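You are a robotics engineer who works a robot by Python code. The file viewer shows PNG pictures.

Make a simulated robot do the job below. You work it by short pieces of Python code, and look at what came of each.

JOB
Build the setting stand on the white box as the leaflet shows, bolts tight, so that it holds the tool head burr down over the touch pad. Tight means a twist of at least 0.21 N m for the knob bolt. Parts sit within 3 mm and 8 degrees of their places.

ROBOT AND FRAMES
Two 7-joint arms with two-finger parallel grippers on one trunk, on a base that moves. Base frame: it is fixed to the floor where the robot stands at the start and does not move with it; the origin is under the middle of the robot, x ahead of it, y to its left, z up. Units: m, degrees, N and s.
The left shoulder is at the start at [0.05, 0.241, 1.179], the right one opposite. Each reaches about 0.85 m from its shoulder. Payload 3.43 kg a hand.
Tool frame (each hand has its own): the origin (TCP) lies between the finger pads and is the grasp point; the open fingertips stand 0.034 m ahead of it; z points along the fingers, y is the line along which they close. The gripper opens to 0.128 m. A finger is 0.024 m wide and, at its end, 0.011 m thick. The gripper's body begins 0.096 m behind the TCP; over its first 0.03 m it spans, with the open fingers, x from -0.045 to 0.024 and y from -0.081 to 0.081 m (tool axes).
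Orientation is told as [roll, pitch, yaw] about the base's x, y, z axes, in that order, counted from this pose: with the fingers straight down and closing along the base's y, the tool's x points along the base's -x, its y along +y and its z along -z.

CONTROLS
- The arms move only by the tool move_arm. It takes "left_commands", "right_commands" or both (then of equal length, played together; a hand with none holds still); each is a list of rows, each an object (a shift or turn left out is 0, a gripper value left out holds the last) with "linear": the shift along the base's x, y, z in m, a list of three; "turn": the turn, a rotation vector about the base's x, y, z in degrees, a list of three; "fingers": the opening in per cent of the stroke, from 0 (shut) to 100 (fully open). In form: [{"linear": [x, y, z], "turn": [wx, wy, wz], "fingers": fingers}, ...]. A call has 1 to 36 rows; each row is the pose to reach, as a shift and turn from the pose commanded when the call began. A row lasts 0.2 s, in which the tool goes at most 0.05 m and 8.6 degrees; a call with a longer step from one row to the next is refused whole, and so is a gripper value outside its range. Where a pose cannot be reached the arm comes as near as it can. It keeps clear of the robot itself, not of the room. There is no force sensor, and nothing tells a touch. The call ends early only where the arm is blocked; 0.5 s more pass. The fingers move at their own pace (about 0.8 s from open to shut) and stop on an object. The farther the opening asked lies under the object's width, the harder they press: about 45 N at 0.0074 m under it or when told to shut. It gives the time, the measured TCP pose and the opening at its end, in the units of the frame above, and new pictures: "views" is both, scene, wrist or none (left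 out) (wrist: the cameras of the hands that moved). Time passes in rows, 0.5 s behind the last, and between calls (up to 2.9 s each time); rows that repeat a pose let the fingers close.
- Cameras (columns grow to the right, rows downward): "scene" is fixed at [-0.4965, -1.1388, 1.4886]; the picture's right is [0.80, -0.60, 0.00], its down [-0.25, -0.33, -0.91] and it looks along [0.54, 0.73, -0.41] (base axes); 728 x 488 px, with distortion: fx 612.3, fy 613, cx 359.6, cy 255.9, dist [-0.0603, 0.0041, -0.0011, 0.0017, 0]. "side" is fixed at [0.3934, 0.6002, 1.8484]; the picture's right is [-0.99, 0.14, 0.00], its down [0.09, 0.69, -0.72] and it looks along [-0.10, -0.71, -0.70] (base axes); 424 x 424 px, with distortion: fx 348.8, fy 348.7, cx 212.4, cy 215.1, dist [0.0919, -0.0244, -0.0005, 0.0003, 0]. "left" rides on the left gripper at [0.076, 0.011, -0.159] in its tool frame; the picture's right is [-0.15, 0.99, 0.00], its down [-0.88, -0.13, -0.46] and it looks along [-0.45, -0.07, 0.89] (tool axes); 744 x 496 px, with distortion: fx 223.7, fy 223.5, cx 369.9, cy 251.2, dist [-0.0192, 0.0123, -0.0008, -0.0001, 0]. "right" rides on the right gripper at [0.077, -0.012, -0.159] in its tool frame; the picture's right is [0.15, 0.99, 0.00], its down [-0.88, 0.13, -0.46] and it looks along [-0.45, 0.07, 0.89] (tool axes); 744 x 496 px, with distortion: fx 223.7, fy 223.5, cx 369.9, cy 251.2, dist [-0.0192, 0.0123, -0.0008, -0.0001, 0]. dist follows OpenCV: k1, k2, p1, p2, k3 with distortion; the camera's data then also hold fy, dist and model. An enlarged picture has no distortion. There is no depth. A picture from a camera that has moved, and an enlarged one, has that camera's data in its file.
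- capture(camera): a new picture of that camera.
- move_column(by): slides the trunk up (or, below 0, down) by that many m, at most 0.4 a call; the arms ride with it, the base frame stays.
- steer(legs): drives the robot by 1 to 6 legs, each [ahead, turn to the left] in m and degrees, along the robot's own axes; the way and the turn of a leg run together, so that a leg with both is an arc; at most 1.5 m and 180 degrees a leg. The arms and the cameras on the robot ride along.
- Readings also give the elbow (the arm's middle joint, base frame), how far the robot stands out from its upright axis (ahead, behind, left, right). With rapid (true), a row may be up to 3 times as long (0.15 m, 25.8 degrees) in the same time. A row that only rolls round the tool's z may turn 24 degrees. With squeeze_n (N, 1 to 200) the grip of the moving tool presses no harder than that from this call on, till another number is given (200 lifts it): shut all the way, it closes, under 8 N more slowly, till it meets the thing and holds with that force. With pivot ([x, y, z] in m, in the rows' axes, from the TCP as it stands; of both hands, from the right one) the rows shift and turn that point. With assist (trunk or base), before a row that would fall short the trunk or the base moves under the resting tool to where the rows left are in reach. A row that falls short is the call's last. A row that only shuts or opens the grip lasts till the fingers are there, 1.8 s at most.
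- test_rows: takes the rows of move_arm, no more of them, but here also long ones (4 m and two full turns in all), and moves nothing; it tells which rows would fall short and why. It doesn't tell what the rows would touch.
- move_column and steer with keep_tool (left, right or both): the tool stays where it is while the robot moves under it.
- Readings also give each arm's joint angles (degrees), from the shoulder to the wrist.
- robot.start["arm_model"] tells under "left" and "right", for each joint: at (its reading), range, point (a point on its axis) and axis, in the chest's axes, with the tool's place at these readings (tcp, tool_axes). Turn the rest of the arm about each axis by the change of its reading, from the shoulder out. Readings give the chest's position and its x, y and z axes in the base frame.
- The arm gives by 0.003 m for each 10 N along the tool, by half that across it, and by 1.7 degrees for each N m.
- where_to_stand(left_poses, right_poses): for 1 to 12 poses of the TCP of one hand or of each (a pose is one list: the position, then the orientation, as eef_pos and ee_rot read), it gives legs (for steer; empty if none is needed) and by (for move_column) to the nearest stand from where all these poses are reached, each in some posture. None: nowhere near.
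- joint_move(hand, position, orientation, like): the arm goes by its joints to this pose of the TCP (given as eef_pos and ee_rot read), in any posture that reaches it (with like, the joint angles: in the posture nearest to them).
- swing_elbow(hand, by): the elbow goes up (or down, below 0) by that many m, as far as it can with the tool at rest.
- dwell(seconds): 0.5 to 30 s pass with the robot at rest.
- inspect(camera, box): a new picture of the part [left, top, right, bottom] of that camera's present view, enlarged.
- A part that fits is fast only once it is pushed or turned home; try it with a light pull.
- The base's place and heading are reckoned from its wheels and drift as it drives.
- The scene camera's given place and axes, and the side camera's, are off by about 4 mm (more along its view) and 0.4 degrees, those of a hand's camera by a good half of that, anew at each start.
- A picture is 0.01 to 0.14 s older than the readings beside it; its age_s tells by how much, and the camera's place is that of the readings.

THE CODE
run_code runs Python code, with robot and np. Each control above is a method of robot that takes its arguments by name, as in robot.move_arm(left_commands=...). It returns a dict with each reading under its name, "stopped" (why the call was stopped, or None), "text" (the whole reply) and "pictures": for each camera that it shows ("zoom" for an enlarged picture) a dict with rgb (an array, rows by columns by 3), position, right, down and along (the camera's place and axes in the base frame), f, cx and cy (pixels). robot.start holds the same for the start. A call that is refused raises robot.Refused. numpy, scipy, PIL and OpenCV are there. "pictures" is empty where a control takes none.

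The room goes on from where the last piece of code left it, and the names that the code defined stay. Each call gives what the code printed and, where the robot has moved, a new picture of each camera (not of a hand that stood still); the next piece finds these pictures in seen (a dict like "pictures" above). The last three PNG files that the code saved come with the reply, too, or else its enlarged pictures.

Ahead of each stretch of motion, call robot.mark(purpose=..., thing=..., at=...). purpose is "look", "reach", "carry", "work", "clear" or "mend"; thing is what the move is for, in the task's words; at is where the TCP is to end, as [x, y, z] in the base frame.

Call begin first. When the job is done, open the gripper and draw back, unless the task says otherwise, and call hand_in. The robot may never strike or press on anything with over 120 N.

Request:
begin()

```text
The code runs in /workdir/runs/start0.
time_s: 0.0
left_eef_pos: [0.3007, -0.0496, 1.2502]
left_ee_rot: [0.1, 0.0, 0.0]
left_width: 0.1278
left_joint angles: [124.5, 0.1, -69.2, 80.4, -56.5, 112.5, -86.3]
left_elbow: [0.3026, 0.2249, 1.359]
right_eef_pos: [0.2745, -0.3834, 1.278]
right_ee_rot: [0.0, -0.1, -0.1]
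right_width: 0.1281
right_joint angles: [12.1, 127.6, 25.1, 98.8, -42.5, 114.9, -155.5]
right_elbow: [0.0271, -0.481, 1.3707]
trunk travel left (down, up): [-0.35, 0.051]
robot x, y, heading: [0.0015, 0.0021, 0.0]
stands out: [0.368, 0.28, 0.298, 0.554]
chest position: [-0.0003, 0.0004, 1.1786]
chest axes: [[1.0, 0.0, 0.0], [0.0, 1.0, 0.0], [0.0, 0.0, 1.0]]
at 0 s; pictures: scene, right, left, side
```

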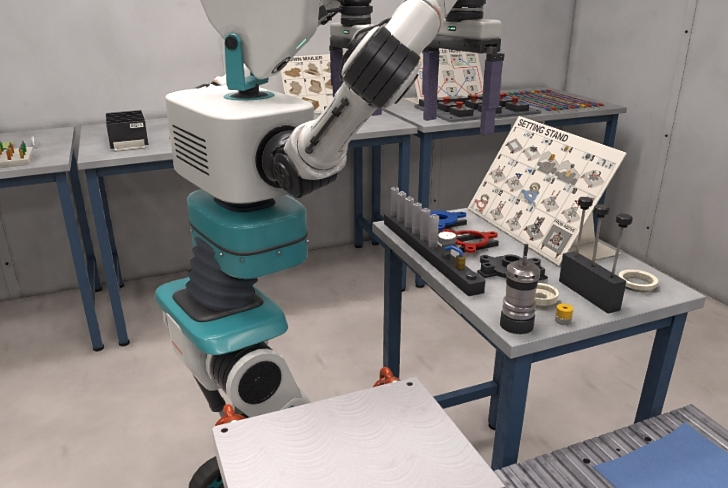

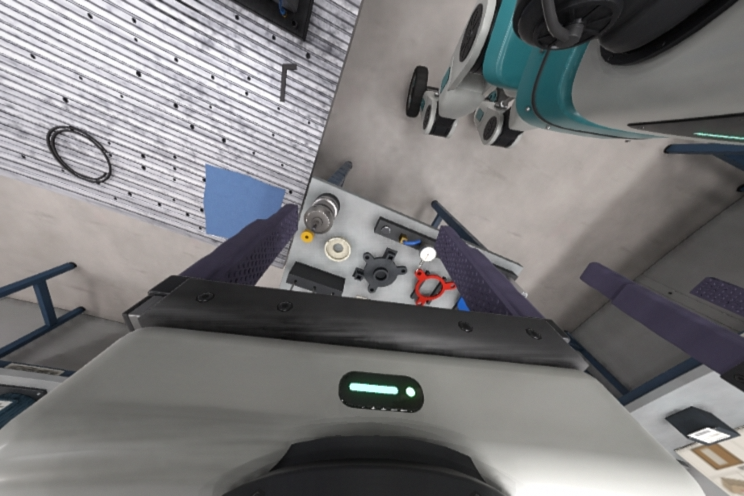

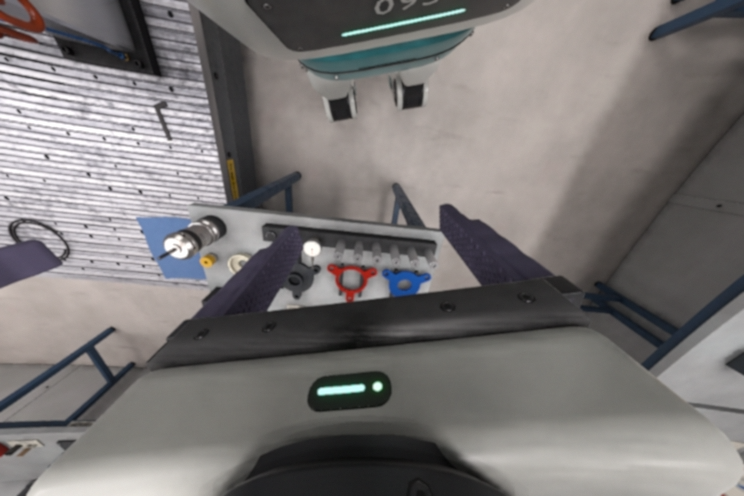

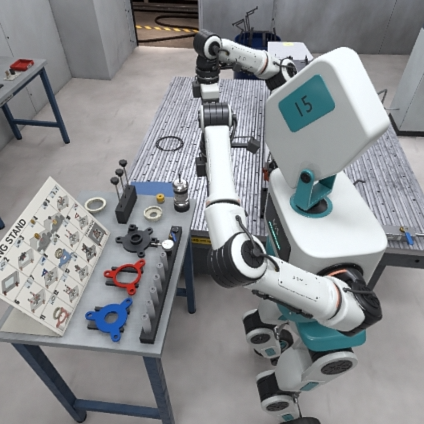

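```python
from PIL import Image
import cv2, json
def save(p,name):
    Image.fromarray(np.asarray(p['rgb']).astype(np.uint8)).save(name)
r=robot.inspect(camera='scene',box=[465,110,635,270])
print(r['text']); print({k:v for k,v in r['pictures']['zoom'].items() if k!='rgb'}, r['pictures']['zoom']['rgb'].shape)
save(r['pictures']['zoom'],'a.png')
r=robot.inspect(camera='side',box=[0,170,120,340])
save(r['pictures']['zoom'],'b.png')
print(robot.start.keys())
print(robot.start['arm_model'])
```

```text
3.00 times; it has an f, cx and cy of its own
{'position': array([-0.4965, -1.1388,  1.4886]), 'right': array([ 0.8035, -0.5953,  0.    ]), 'down': array([-0.2459, -0.3319, -0.9107]), 'along': array([ 0.5421,  0.7317, -0.4131]), 'f': 1835.2, 'cx': -212.3, 'cy': 442.3, 'age_s': 0.03} (485, 728, 3)
dict_keys(['stopped', 'text', 'time_s', 'left_eef_pos', 'left_ee_rot', 'left_width', 'left_joint angles', 'left_elbow', 'right_eef_pos', 'right_ee_rot', 'right_width', 'right_joint angles', 'right_elbow', 'trunk travel left (down, up)', 'robot x, y, heading', 'stands out', 'chest position', 'chest axes', 'pictures', 'arm_model'])
{'left': {'at': [124.51, 0.13, -69.22, 80.37, -56.49, 112.55, -86.3], 'range': [[-66.0, 170.0], [-23.0, 147.0], [-147.0, 147.0], [2.0, 144.0], [-164.0, 164.0], [-115.0, 115.0], [-172.0, 172.0]], 'point': [[0.05, 0.1767, 0.0], [0.05, 0.2411, 0.0], [0.1266, 0.2414, 0.0527], [0.3015, 0.2231, 0.1815], [0.3128, 0.1379, 0.2286], [0.3008, -0.0501, 0.307], [0.3008, -0.0501, 0.252]], 'axis': [[0.0, -1.0, 0.0], [-0.5666, 0.0, 0.824], [-0.824, -0.0022, -0.5666], [0.5303, -0.3548, -0.77], [0.0586, 0.9214, -0.3842], [0.998, -0.0636, -0.0003], [0.0003, 0.0008, 1.0]], 'slides': [False, False, False, False, False, False, False], 'tcp': [0.3007, -0.0503, 0.071], 'tool_axes':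 [[-1.0, -0.0009, 0.0003], [-0.0009, 1.0, -0.0008], [-0.0003, -0.0008, -1.0]]}, 'right': {'at': [12.11, 127.56, 25.11, 98.76, -42.51, 114.95, -155.51], 'range': [[-66.0, 170.0], [-23.0, 147.0], [-147.0, 147.0], [2.0, 144.0], [-164.0, 164.0], [-115.0, 115.0], [-172.0, 172.0]], 'point': [[0.05, -0.1768, 0.0], [0.05, -0.2412, 0.0], [0.0381, -0.3149, 0.0554], [0.0267, -0.4817, 0.1951], [0.1058, -0.4605, 0.249], [0.274, -0.3837, 0.3351], [0.2741, -0.3837, 0.2801]], 'axis': [[0.0, -1.0, 0.0], [-0.9778, 0.0, -0.2097], [-0.1278, -0.7927, 0.596], [-0.5655, 0.552, 0.6128], [0.8247, 0.3764, 0.422], [-0.4153, 0.9097, 0.0003], [0.0001, 0.0003, -1.0]], 'slides': [False, False, False, False, False, False, False], 'tcp': [0.2741, -0.3836, 0.0991], 'tool_axes': [[-1.0, -0.0008, -0.0001], [-0.0008, 1.0, 0.0003], [0.0001, 0.0003, -1.0]]}}
at 0 s; pictures: a.png, b.png
```

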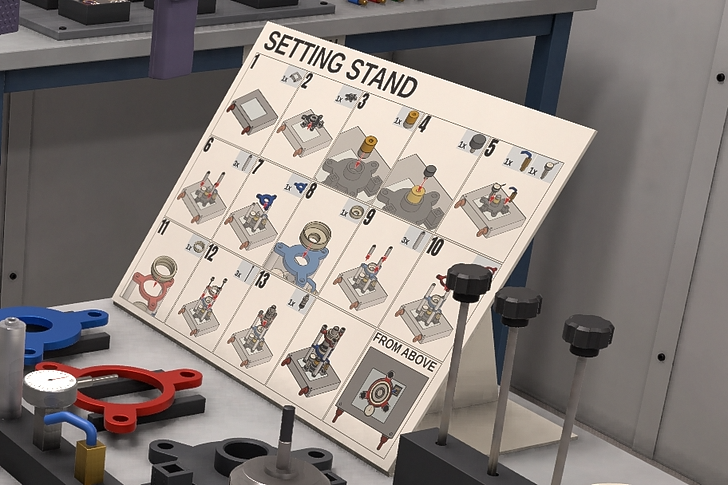

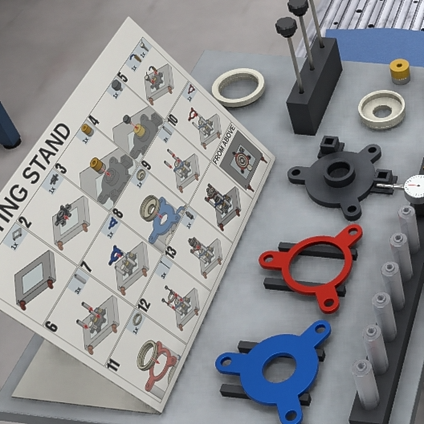

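```python
def zoom(cam,box,name=None):
    r=robot.inspect(camera=cam,box=[float(b) for b in box])
    p=r['pictures']['zoom']
    if name: save(p,name)
    return p
def big(p,name,s=2,crop=None):
    im=Image.fromarray(np.asarray(p['rgb']).astype(np.uint8))
    if crop: im=im.crop(crop)
    im.resize((int(im.width*s),int(im.height*s)),Image.LANCZOS).save(name)
p1=zoom('scene',[488,115,608,195]); big(p1,'a.png')
p2=zoom('scene',[465,160,585,240]); big(p2,'b.png')
p3=zoom('scene',[500,185,620,265]); big(p3,'c.png')
```

```text
at 0 s; pictures: a.png, b.png, c.png
```

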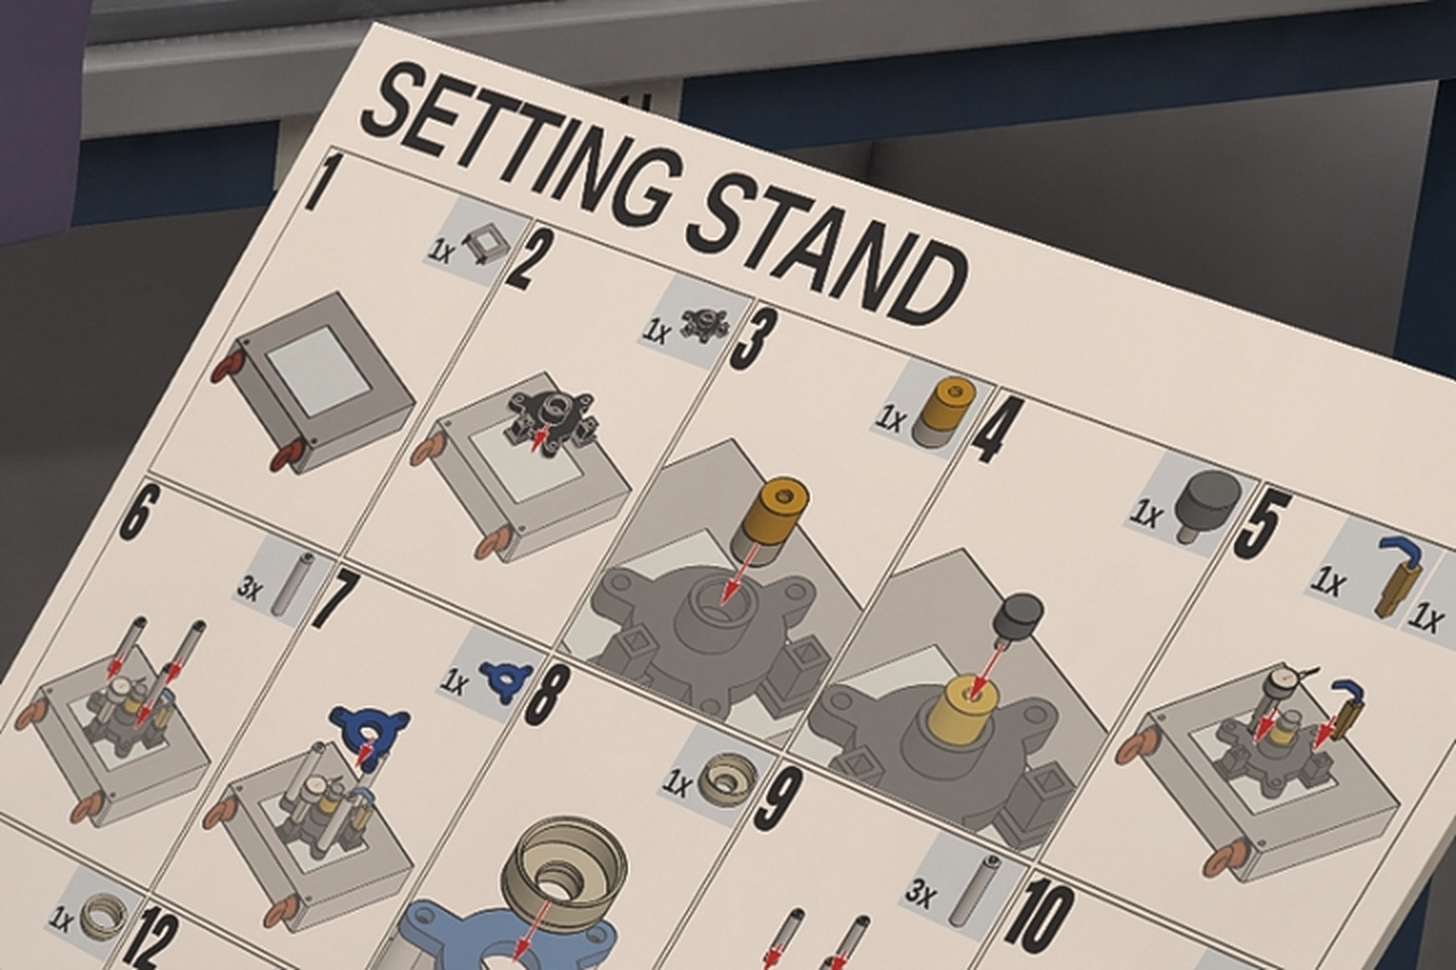

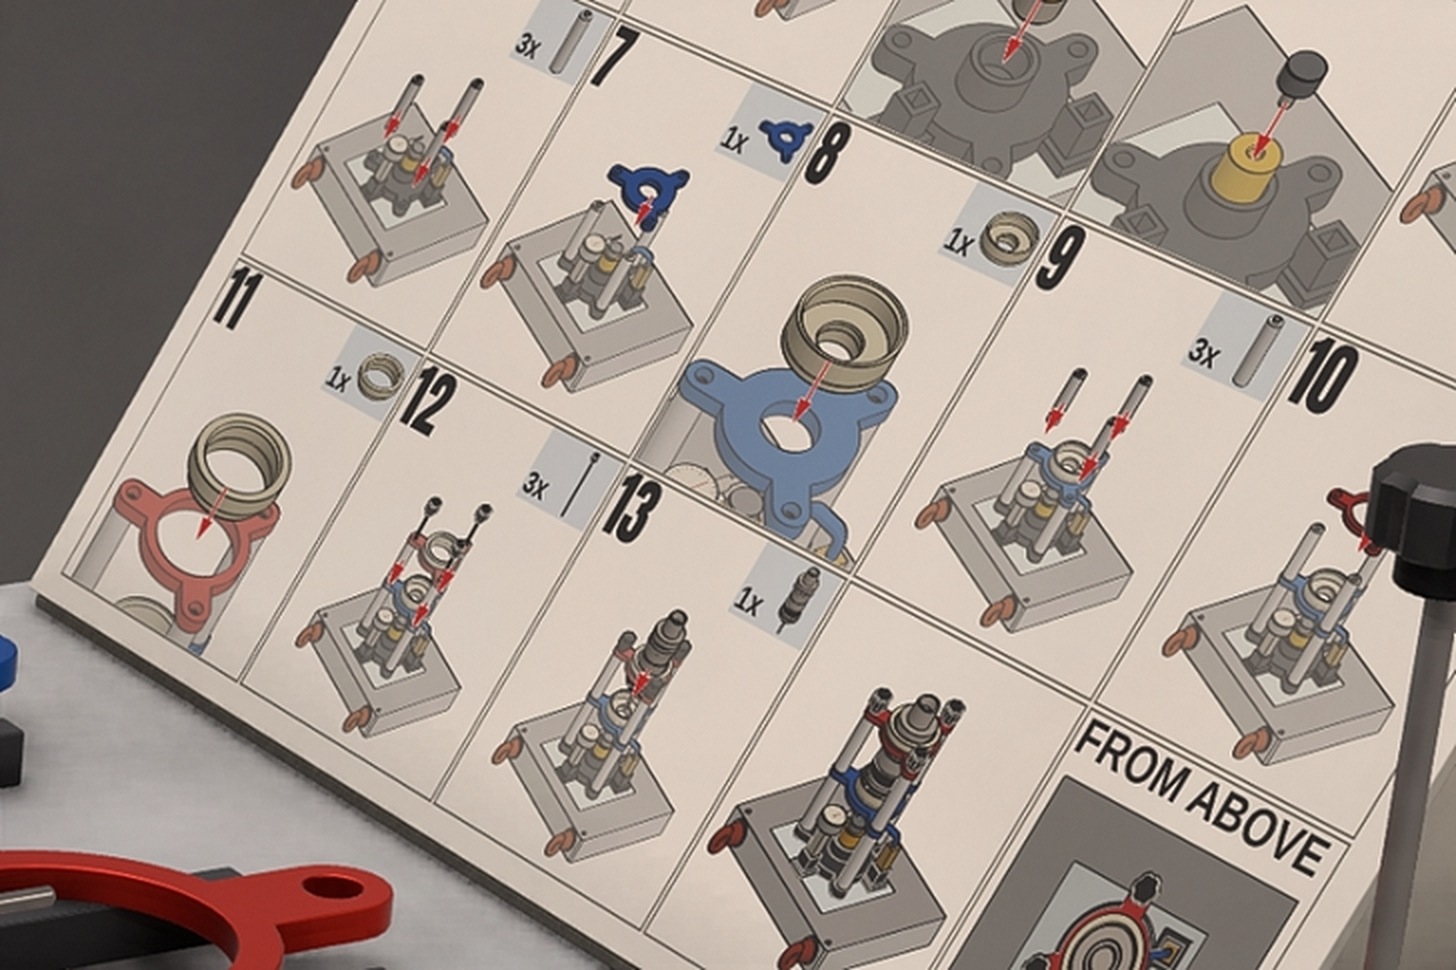

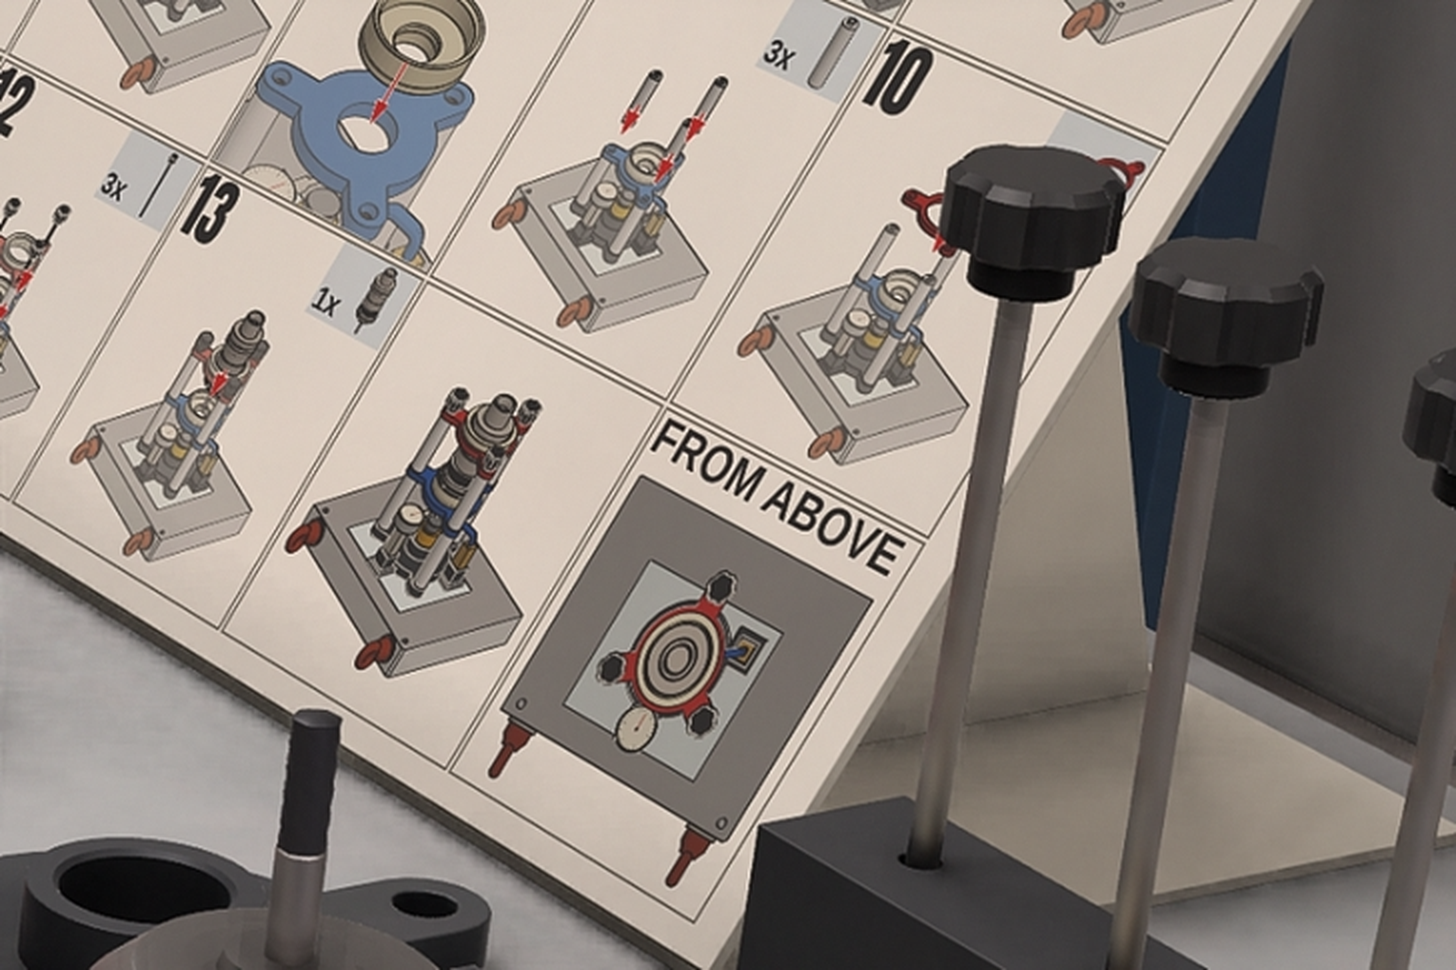

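```python
p1=zoom('scene',[375,175,525,305]); big(p1,'a.png')
p2=zoom('scene',[470,230,670,345]); big(p2,'b.png')
p3=zoom('scene',[190,350,520,488]); big(p3,'c.png')
```

```text
at 0 s; pictures: a.png, b.png, c.png
```

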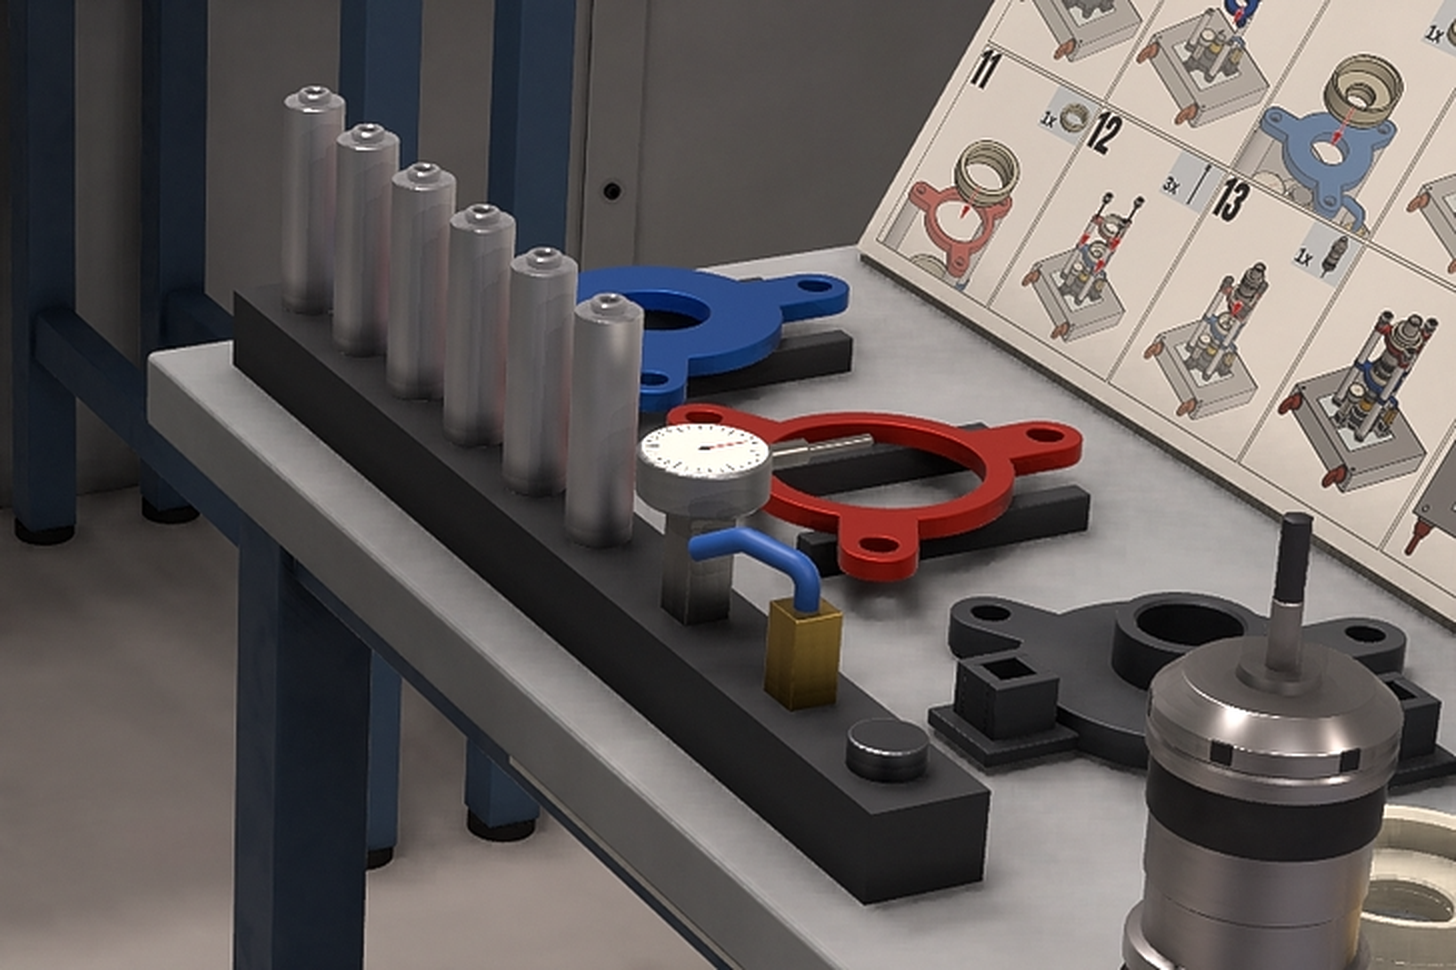

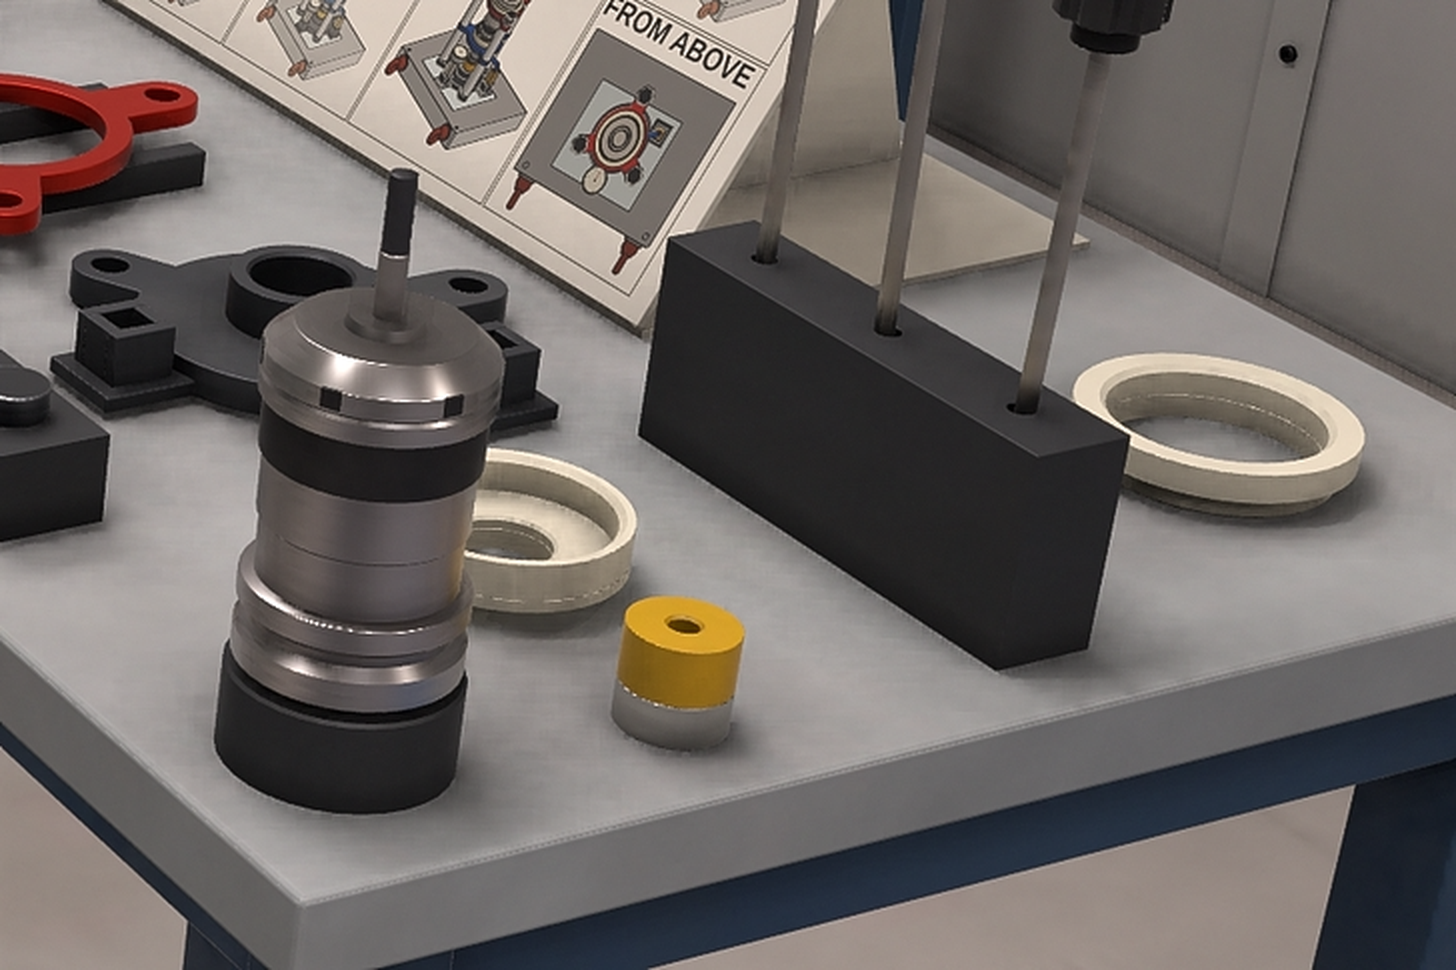

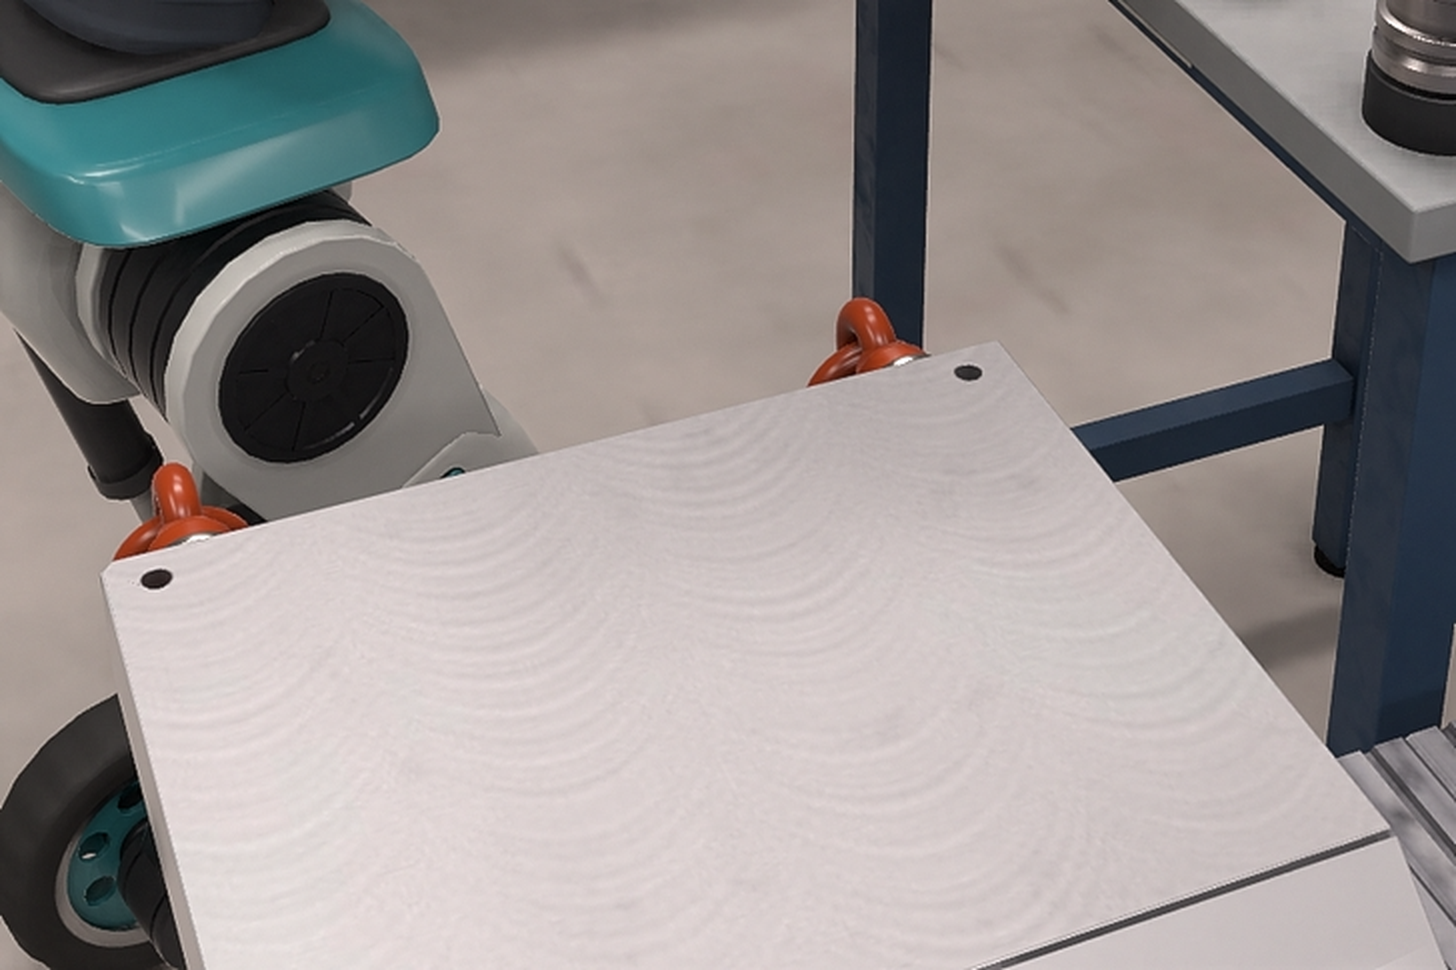

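```python
p1=zoom('side',[75,215,200,345]); big(p1,'a.png',3)
p2=zoom('side',[80,150,200,270]); big(p2,'b.png',3)
p3=zoom('side',[150,20,400,270]); big(p3,'c.png',3)
```

```text
at 0 s; pictures: a.png, b.png, c.png
```

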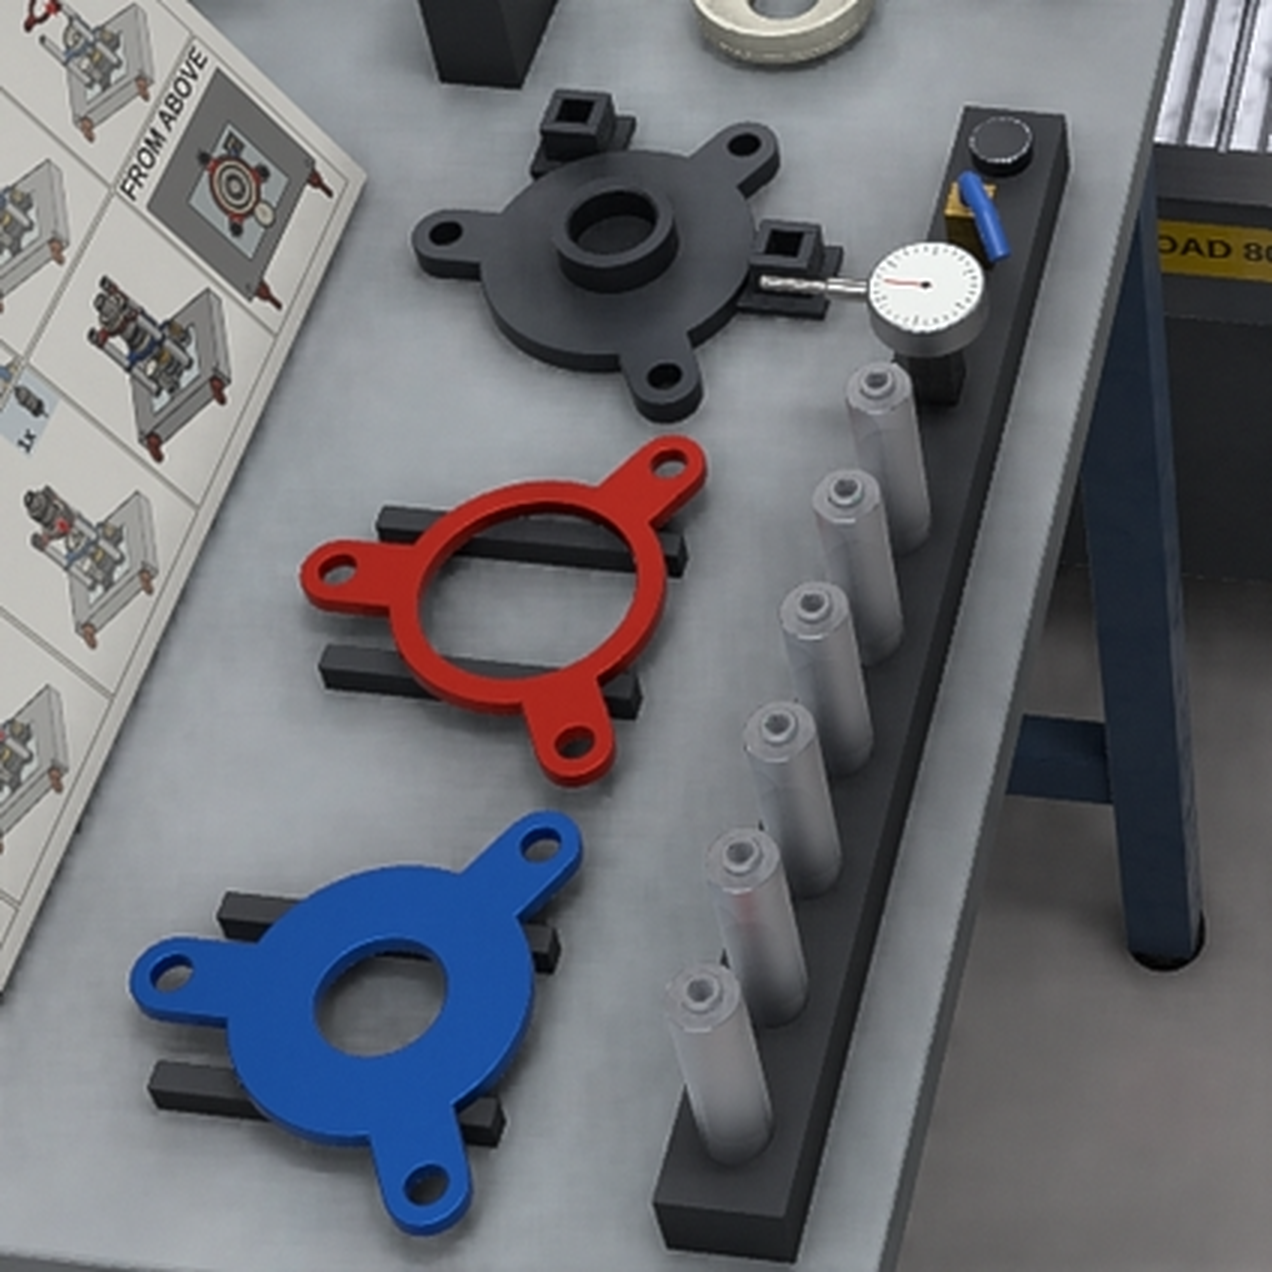

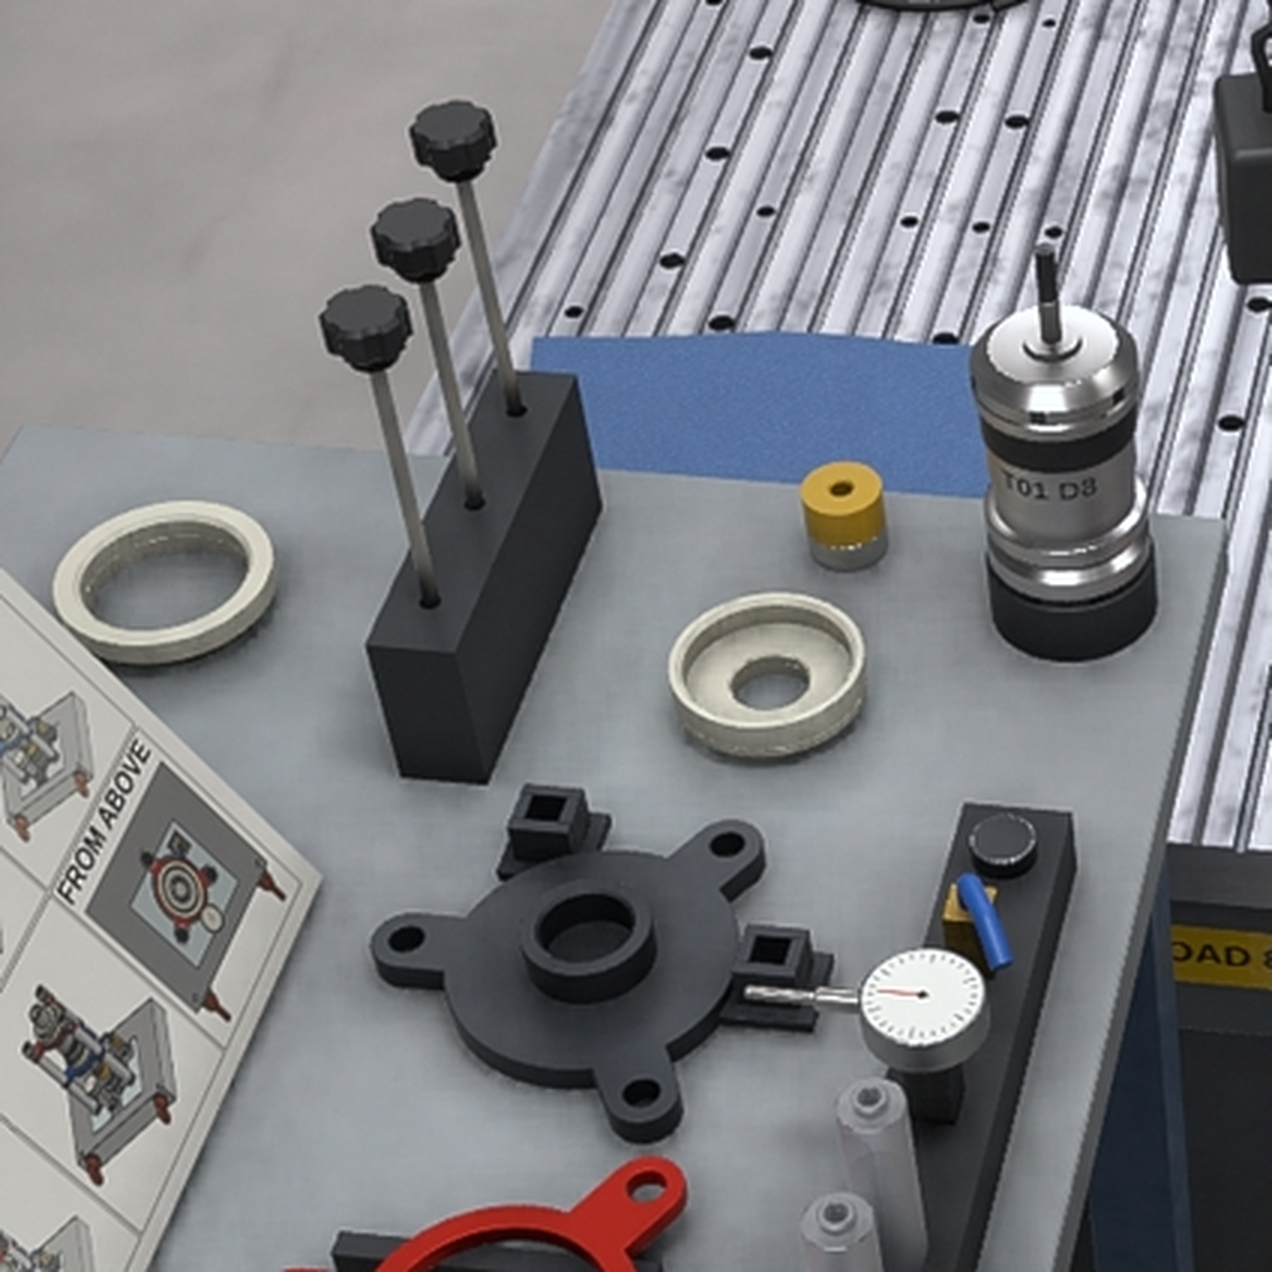

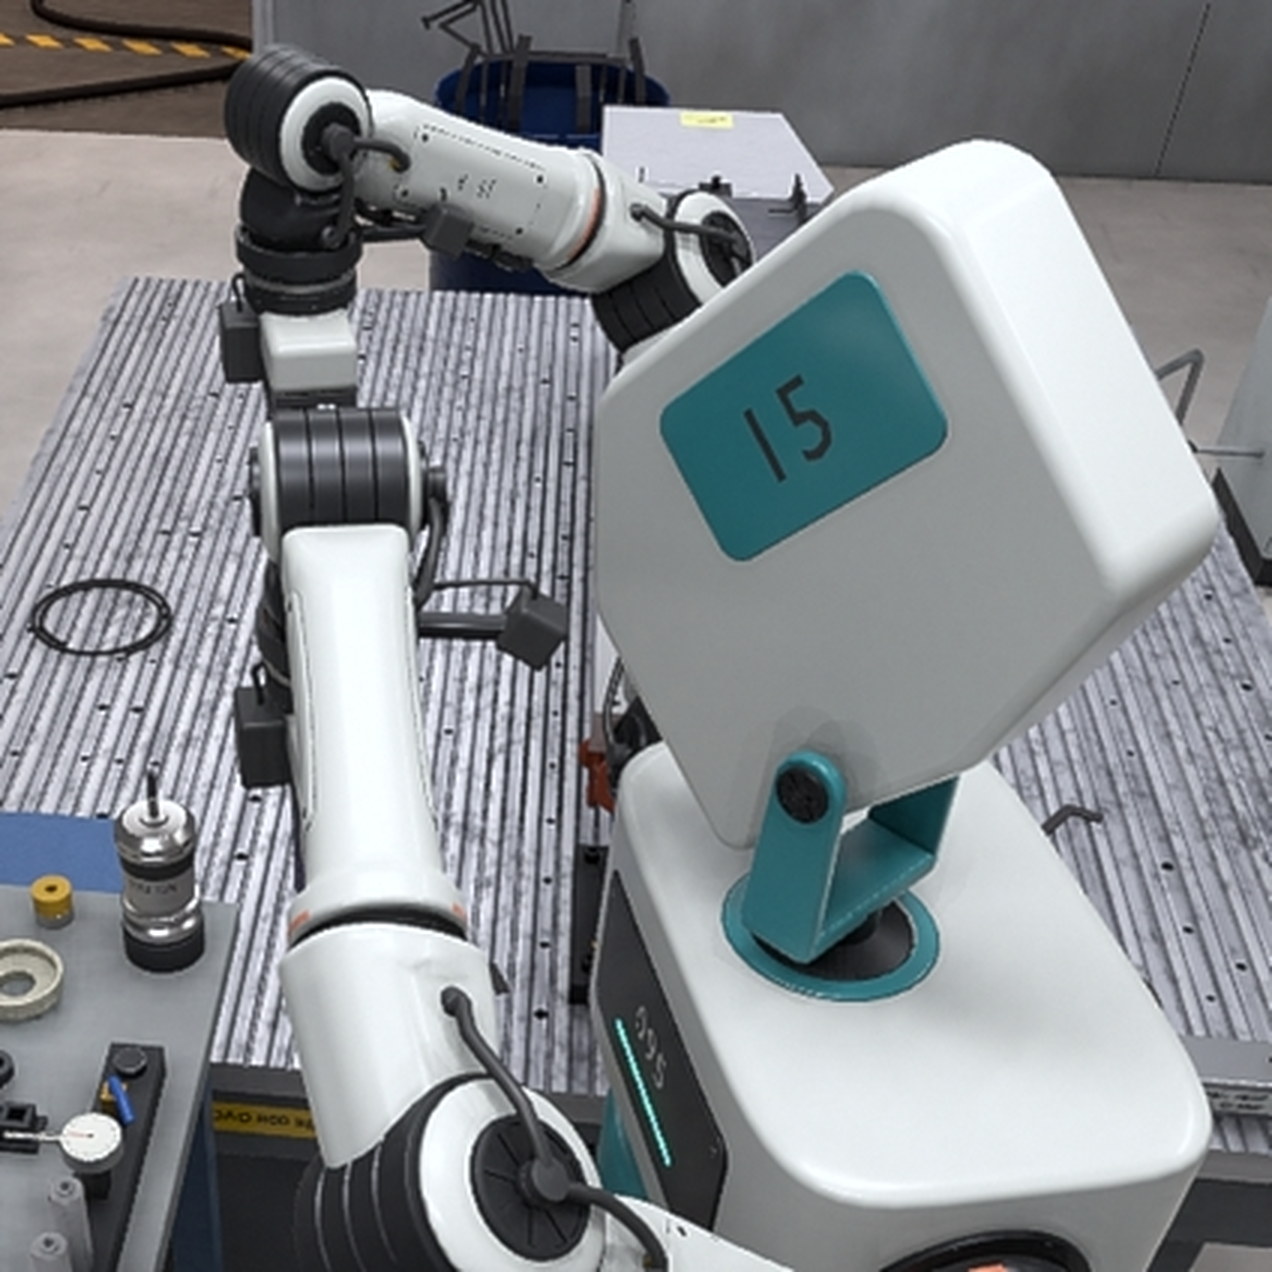

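```python
S0=robot.start['pictures']
for k,p in S0.items(): print(k,{a:b for a,b in p.items() if a!='rgb'})
p1=zoom('left',[0,0,250,167]); big(p1,'a.png')
p2=zoom('right',[150,0,400,167]); big(p2,'b.png')
p3=zoom('scene',[200,370,377,488]); big(p3,'c.png')
```

```text
scene {'position': array([-0.4965, -1.1388,  1.4886]), 'right': array([ 0.8035, -0.5953,  0.    ]), 'down': array([-0.2459, -0.3319, -0.9107]), 'along': array([ 0.5421,  0.7317, -0.4131]), 'f': 612.3, 'cx': 359.6, 'cy': 255.9, 'fy': 613.0, 'dist': array([-0.0603,  0.0041, -0.0011,  0.0017,  0.    ]), 'model': 'radial', 'age_s': 0.03}
right {'position': array([ 0.1979, -0.3961,  1.4359]), 'right': array([-0.1484,  0.9889, -0.002 ]), 'down': array([0.88  , 0.133 , 0.4561]), 'along': array([ 0.4513,  0.066 , -0.8899]), 'f': 223.7, 'cx': 369.9, 'cy': 251.2, 'fy': 223.5, 'dist': array([-0.0192,  0.0123, -0.0008, -0.0001,  0.    ]), 'model': 'radial', 'age_s': 0.029}
left {'position': array([ 0.2246, -0.0403,  1.4089]), 'right': array([ 0.1468,  0.9892, -0.0021]), 'down': array([ 0.8811, -0.1298,  0.4548]), 'along': array([ 0.4497, -0.0686, -0.8906]), 'f': 223.7, 'cx': 369.9, 'cy': 251.2, 'fy': 223.5, 'dist': array([-0.0192,  0.0123, -0.0008, -0.0001,  0.    ]), 'model': 'radial', 'age_s': 0.031}
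side {'position': array([0.3934, 0.6002, 1.8484]), 'right': array([-0.9908,  0.1352,  0.    ]), 'down': array([ 0.094 ,  0.6894, -0.7182]), 'along': array([-0.0971, -0.7116, -0.6958]), 'f': 348.8, 'cx': 212.4, 'cy': 215.1, 'fy': 348.7, 'dist': array([ 0.0919, -0.0244, -0.0005,  0.0003,  0.    ]), 'model': 'radial', 'age_s': 0.047}
at 0 s; pictures: a.png, b.png, c.png
```

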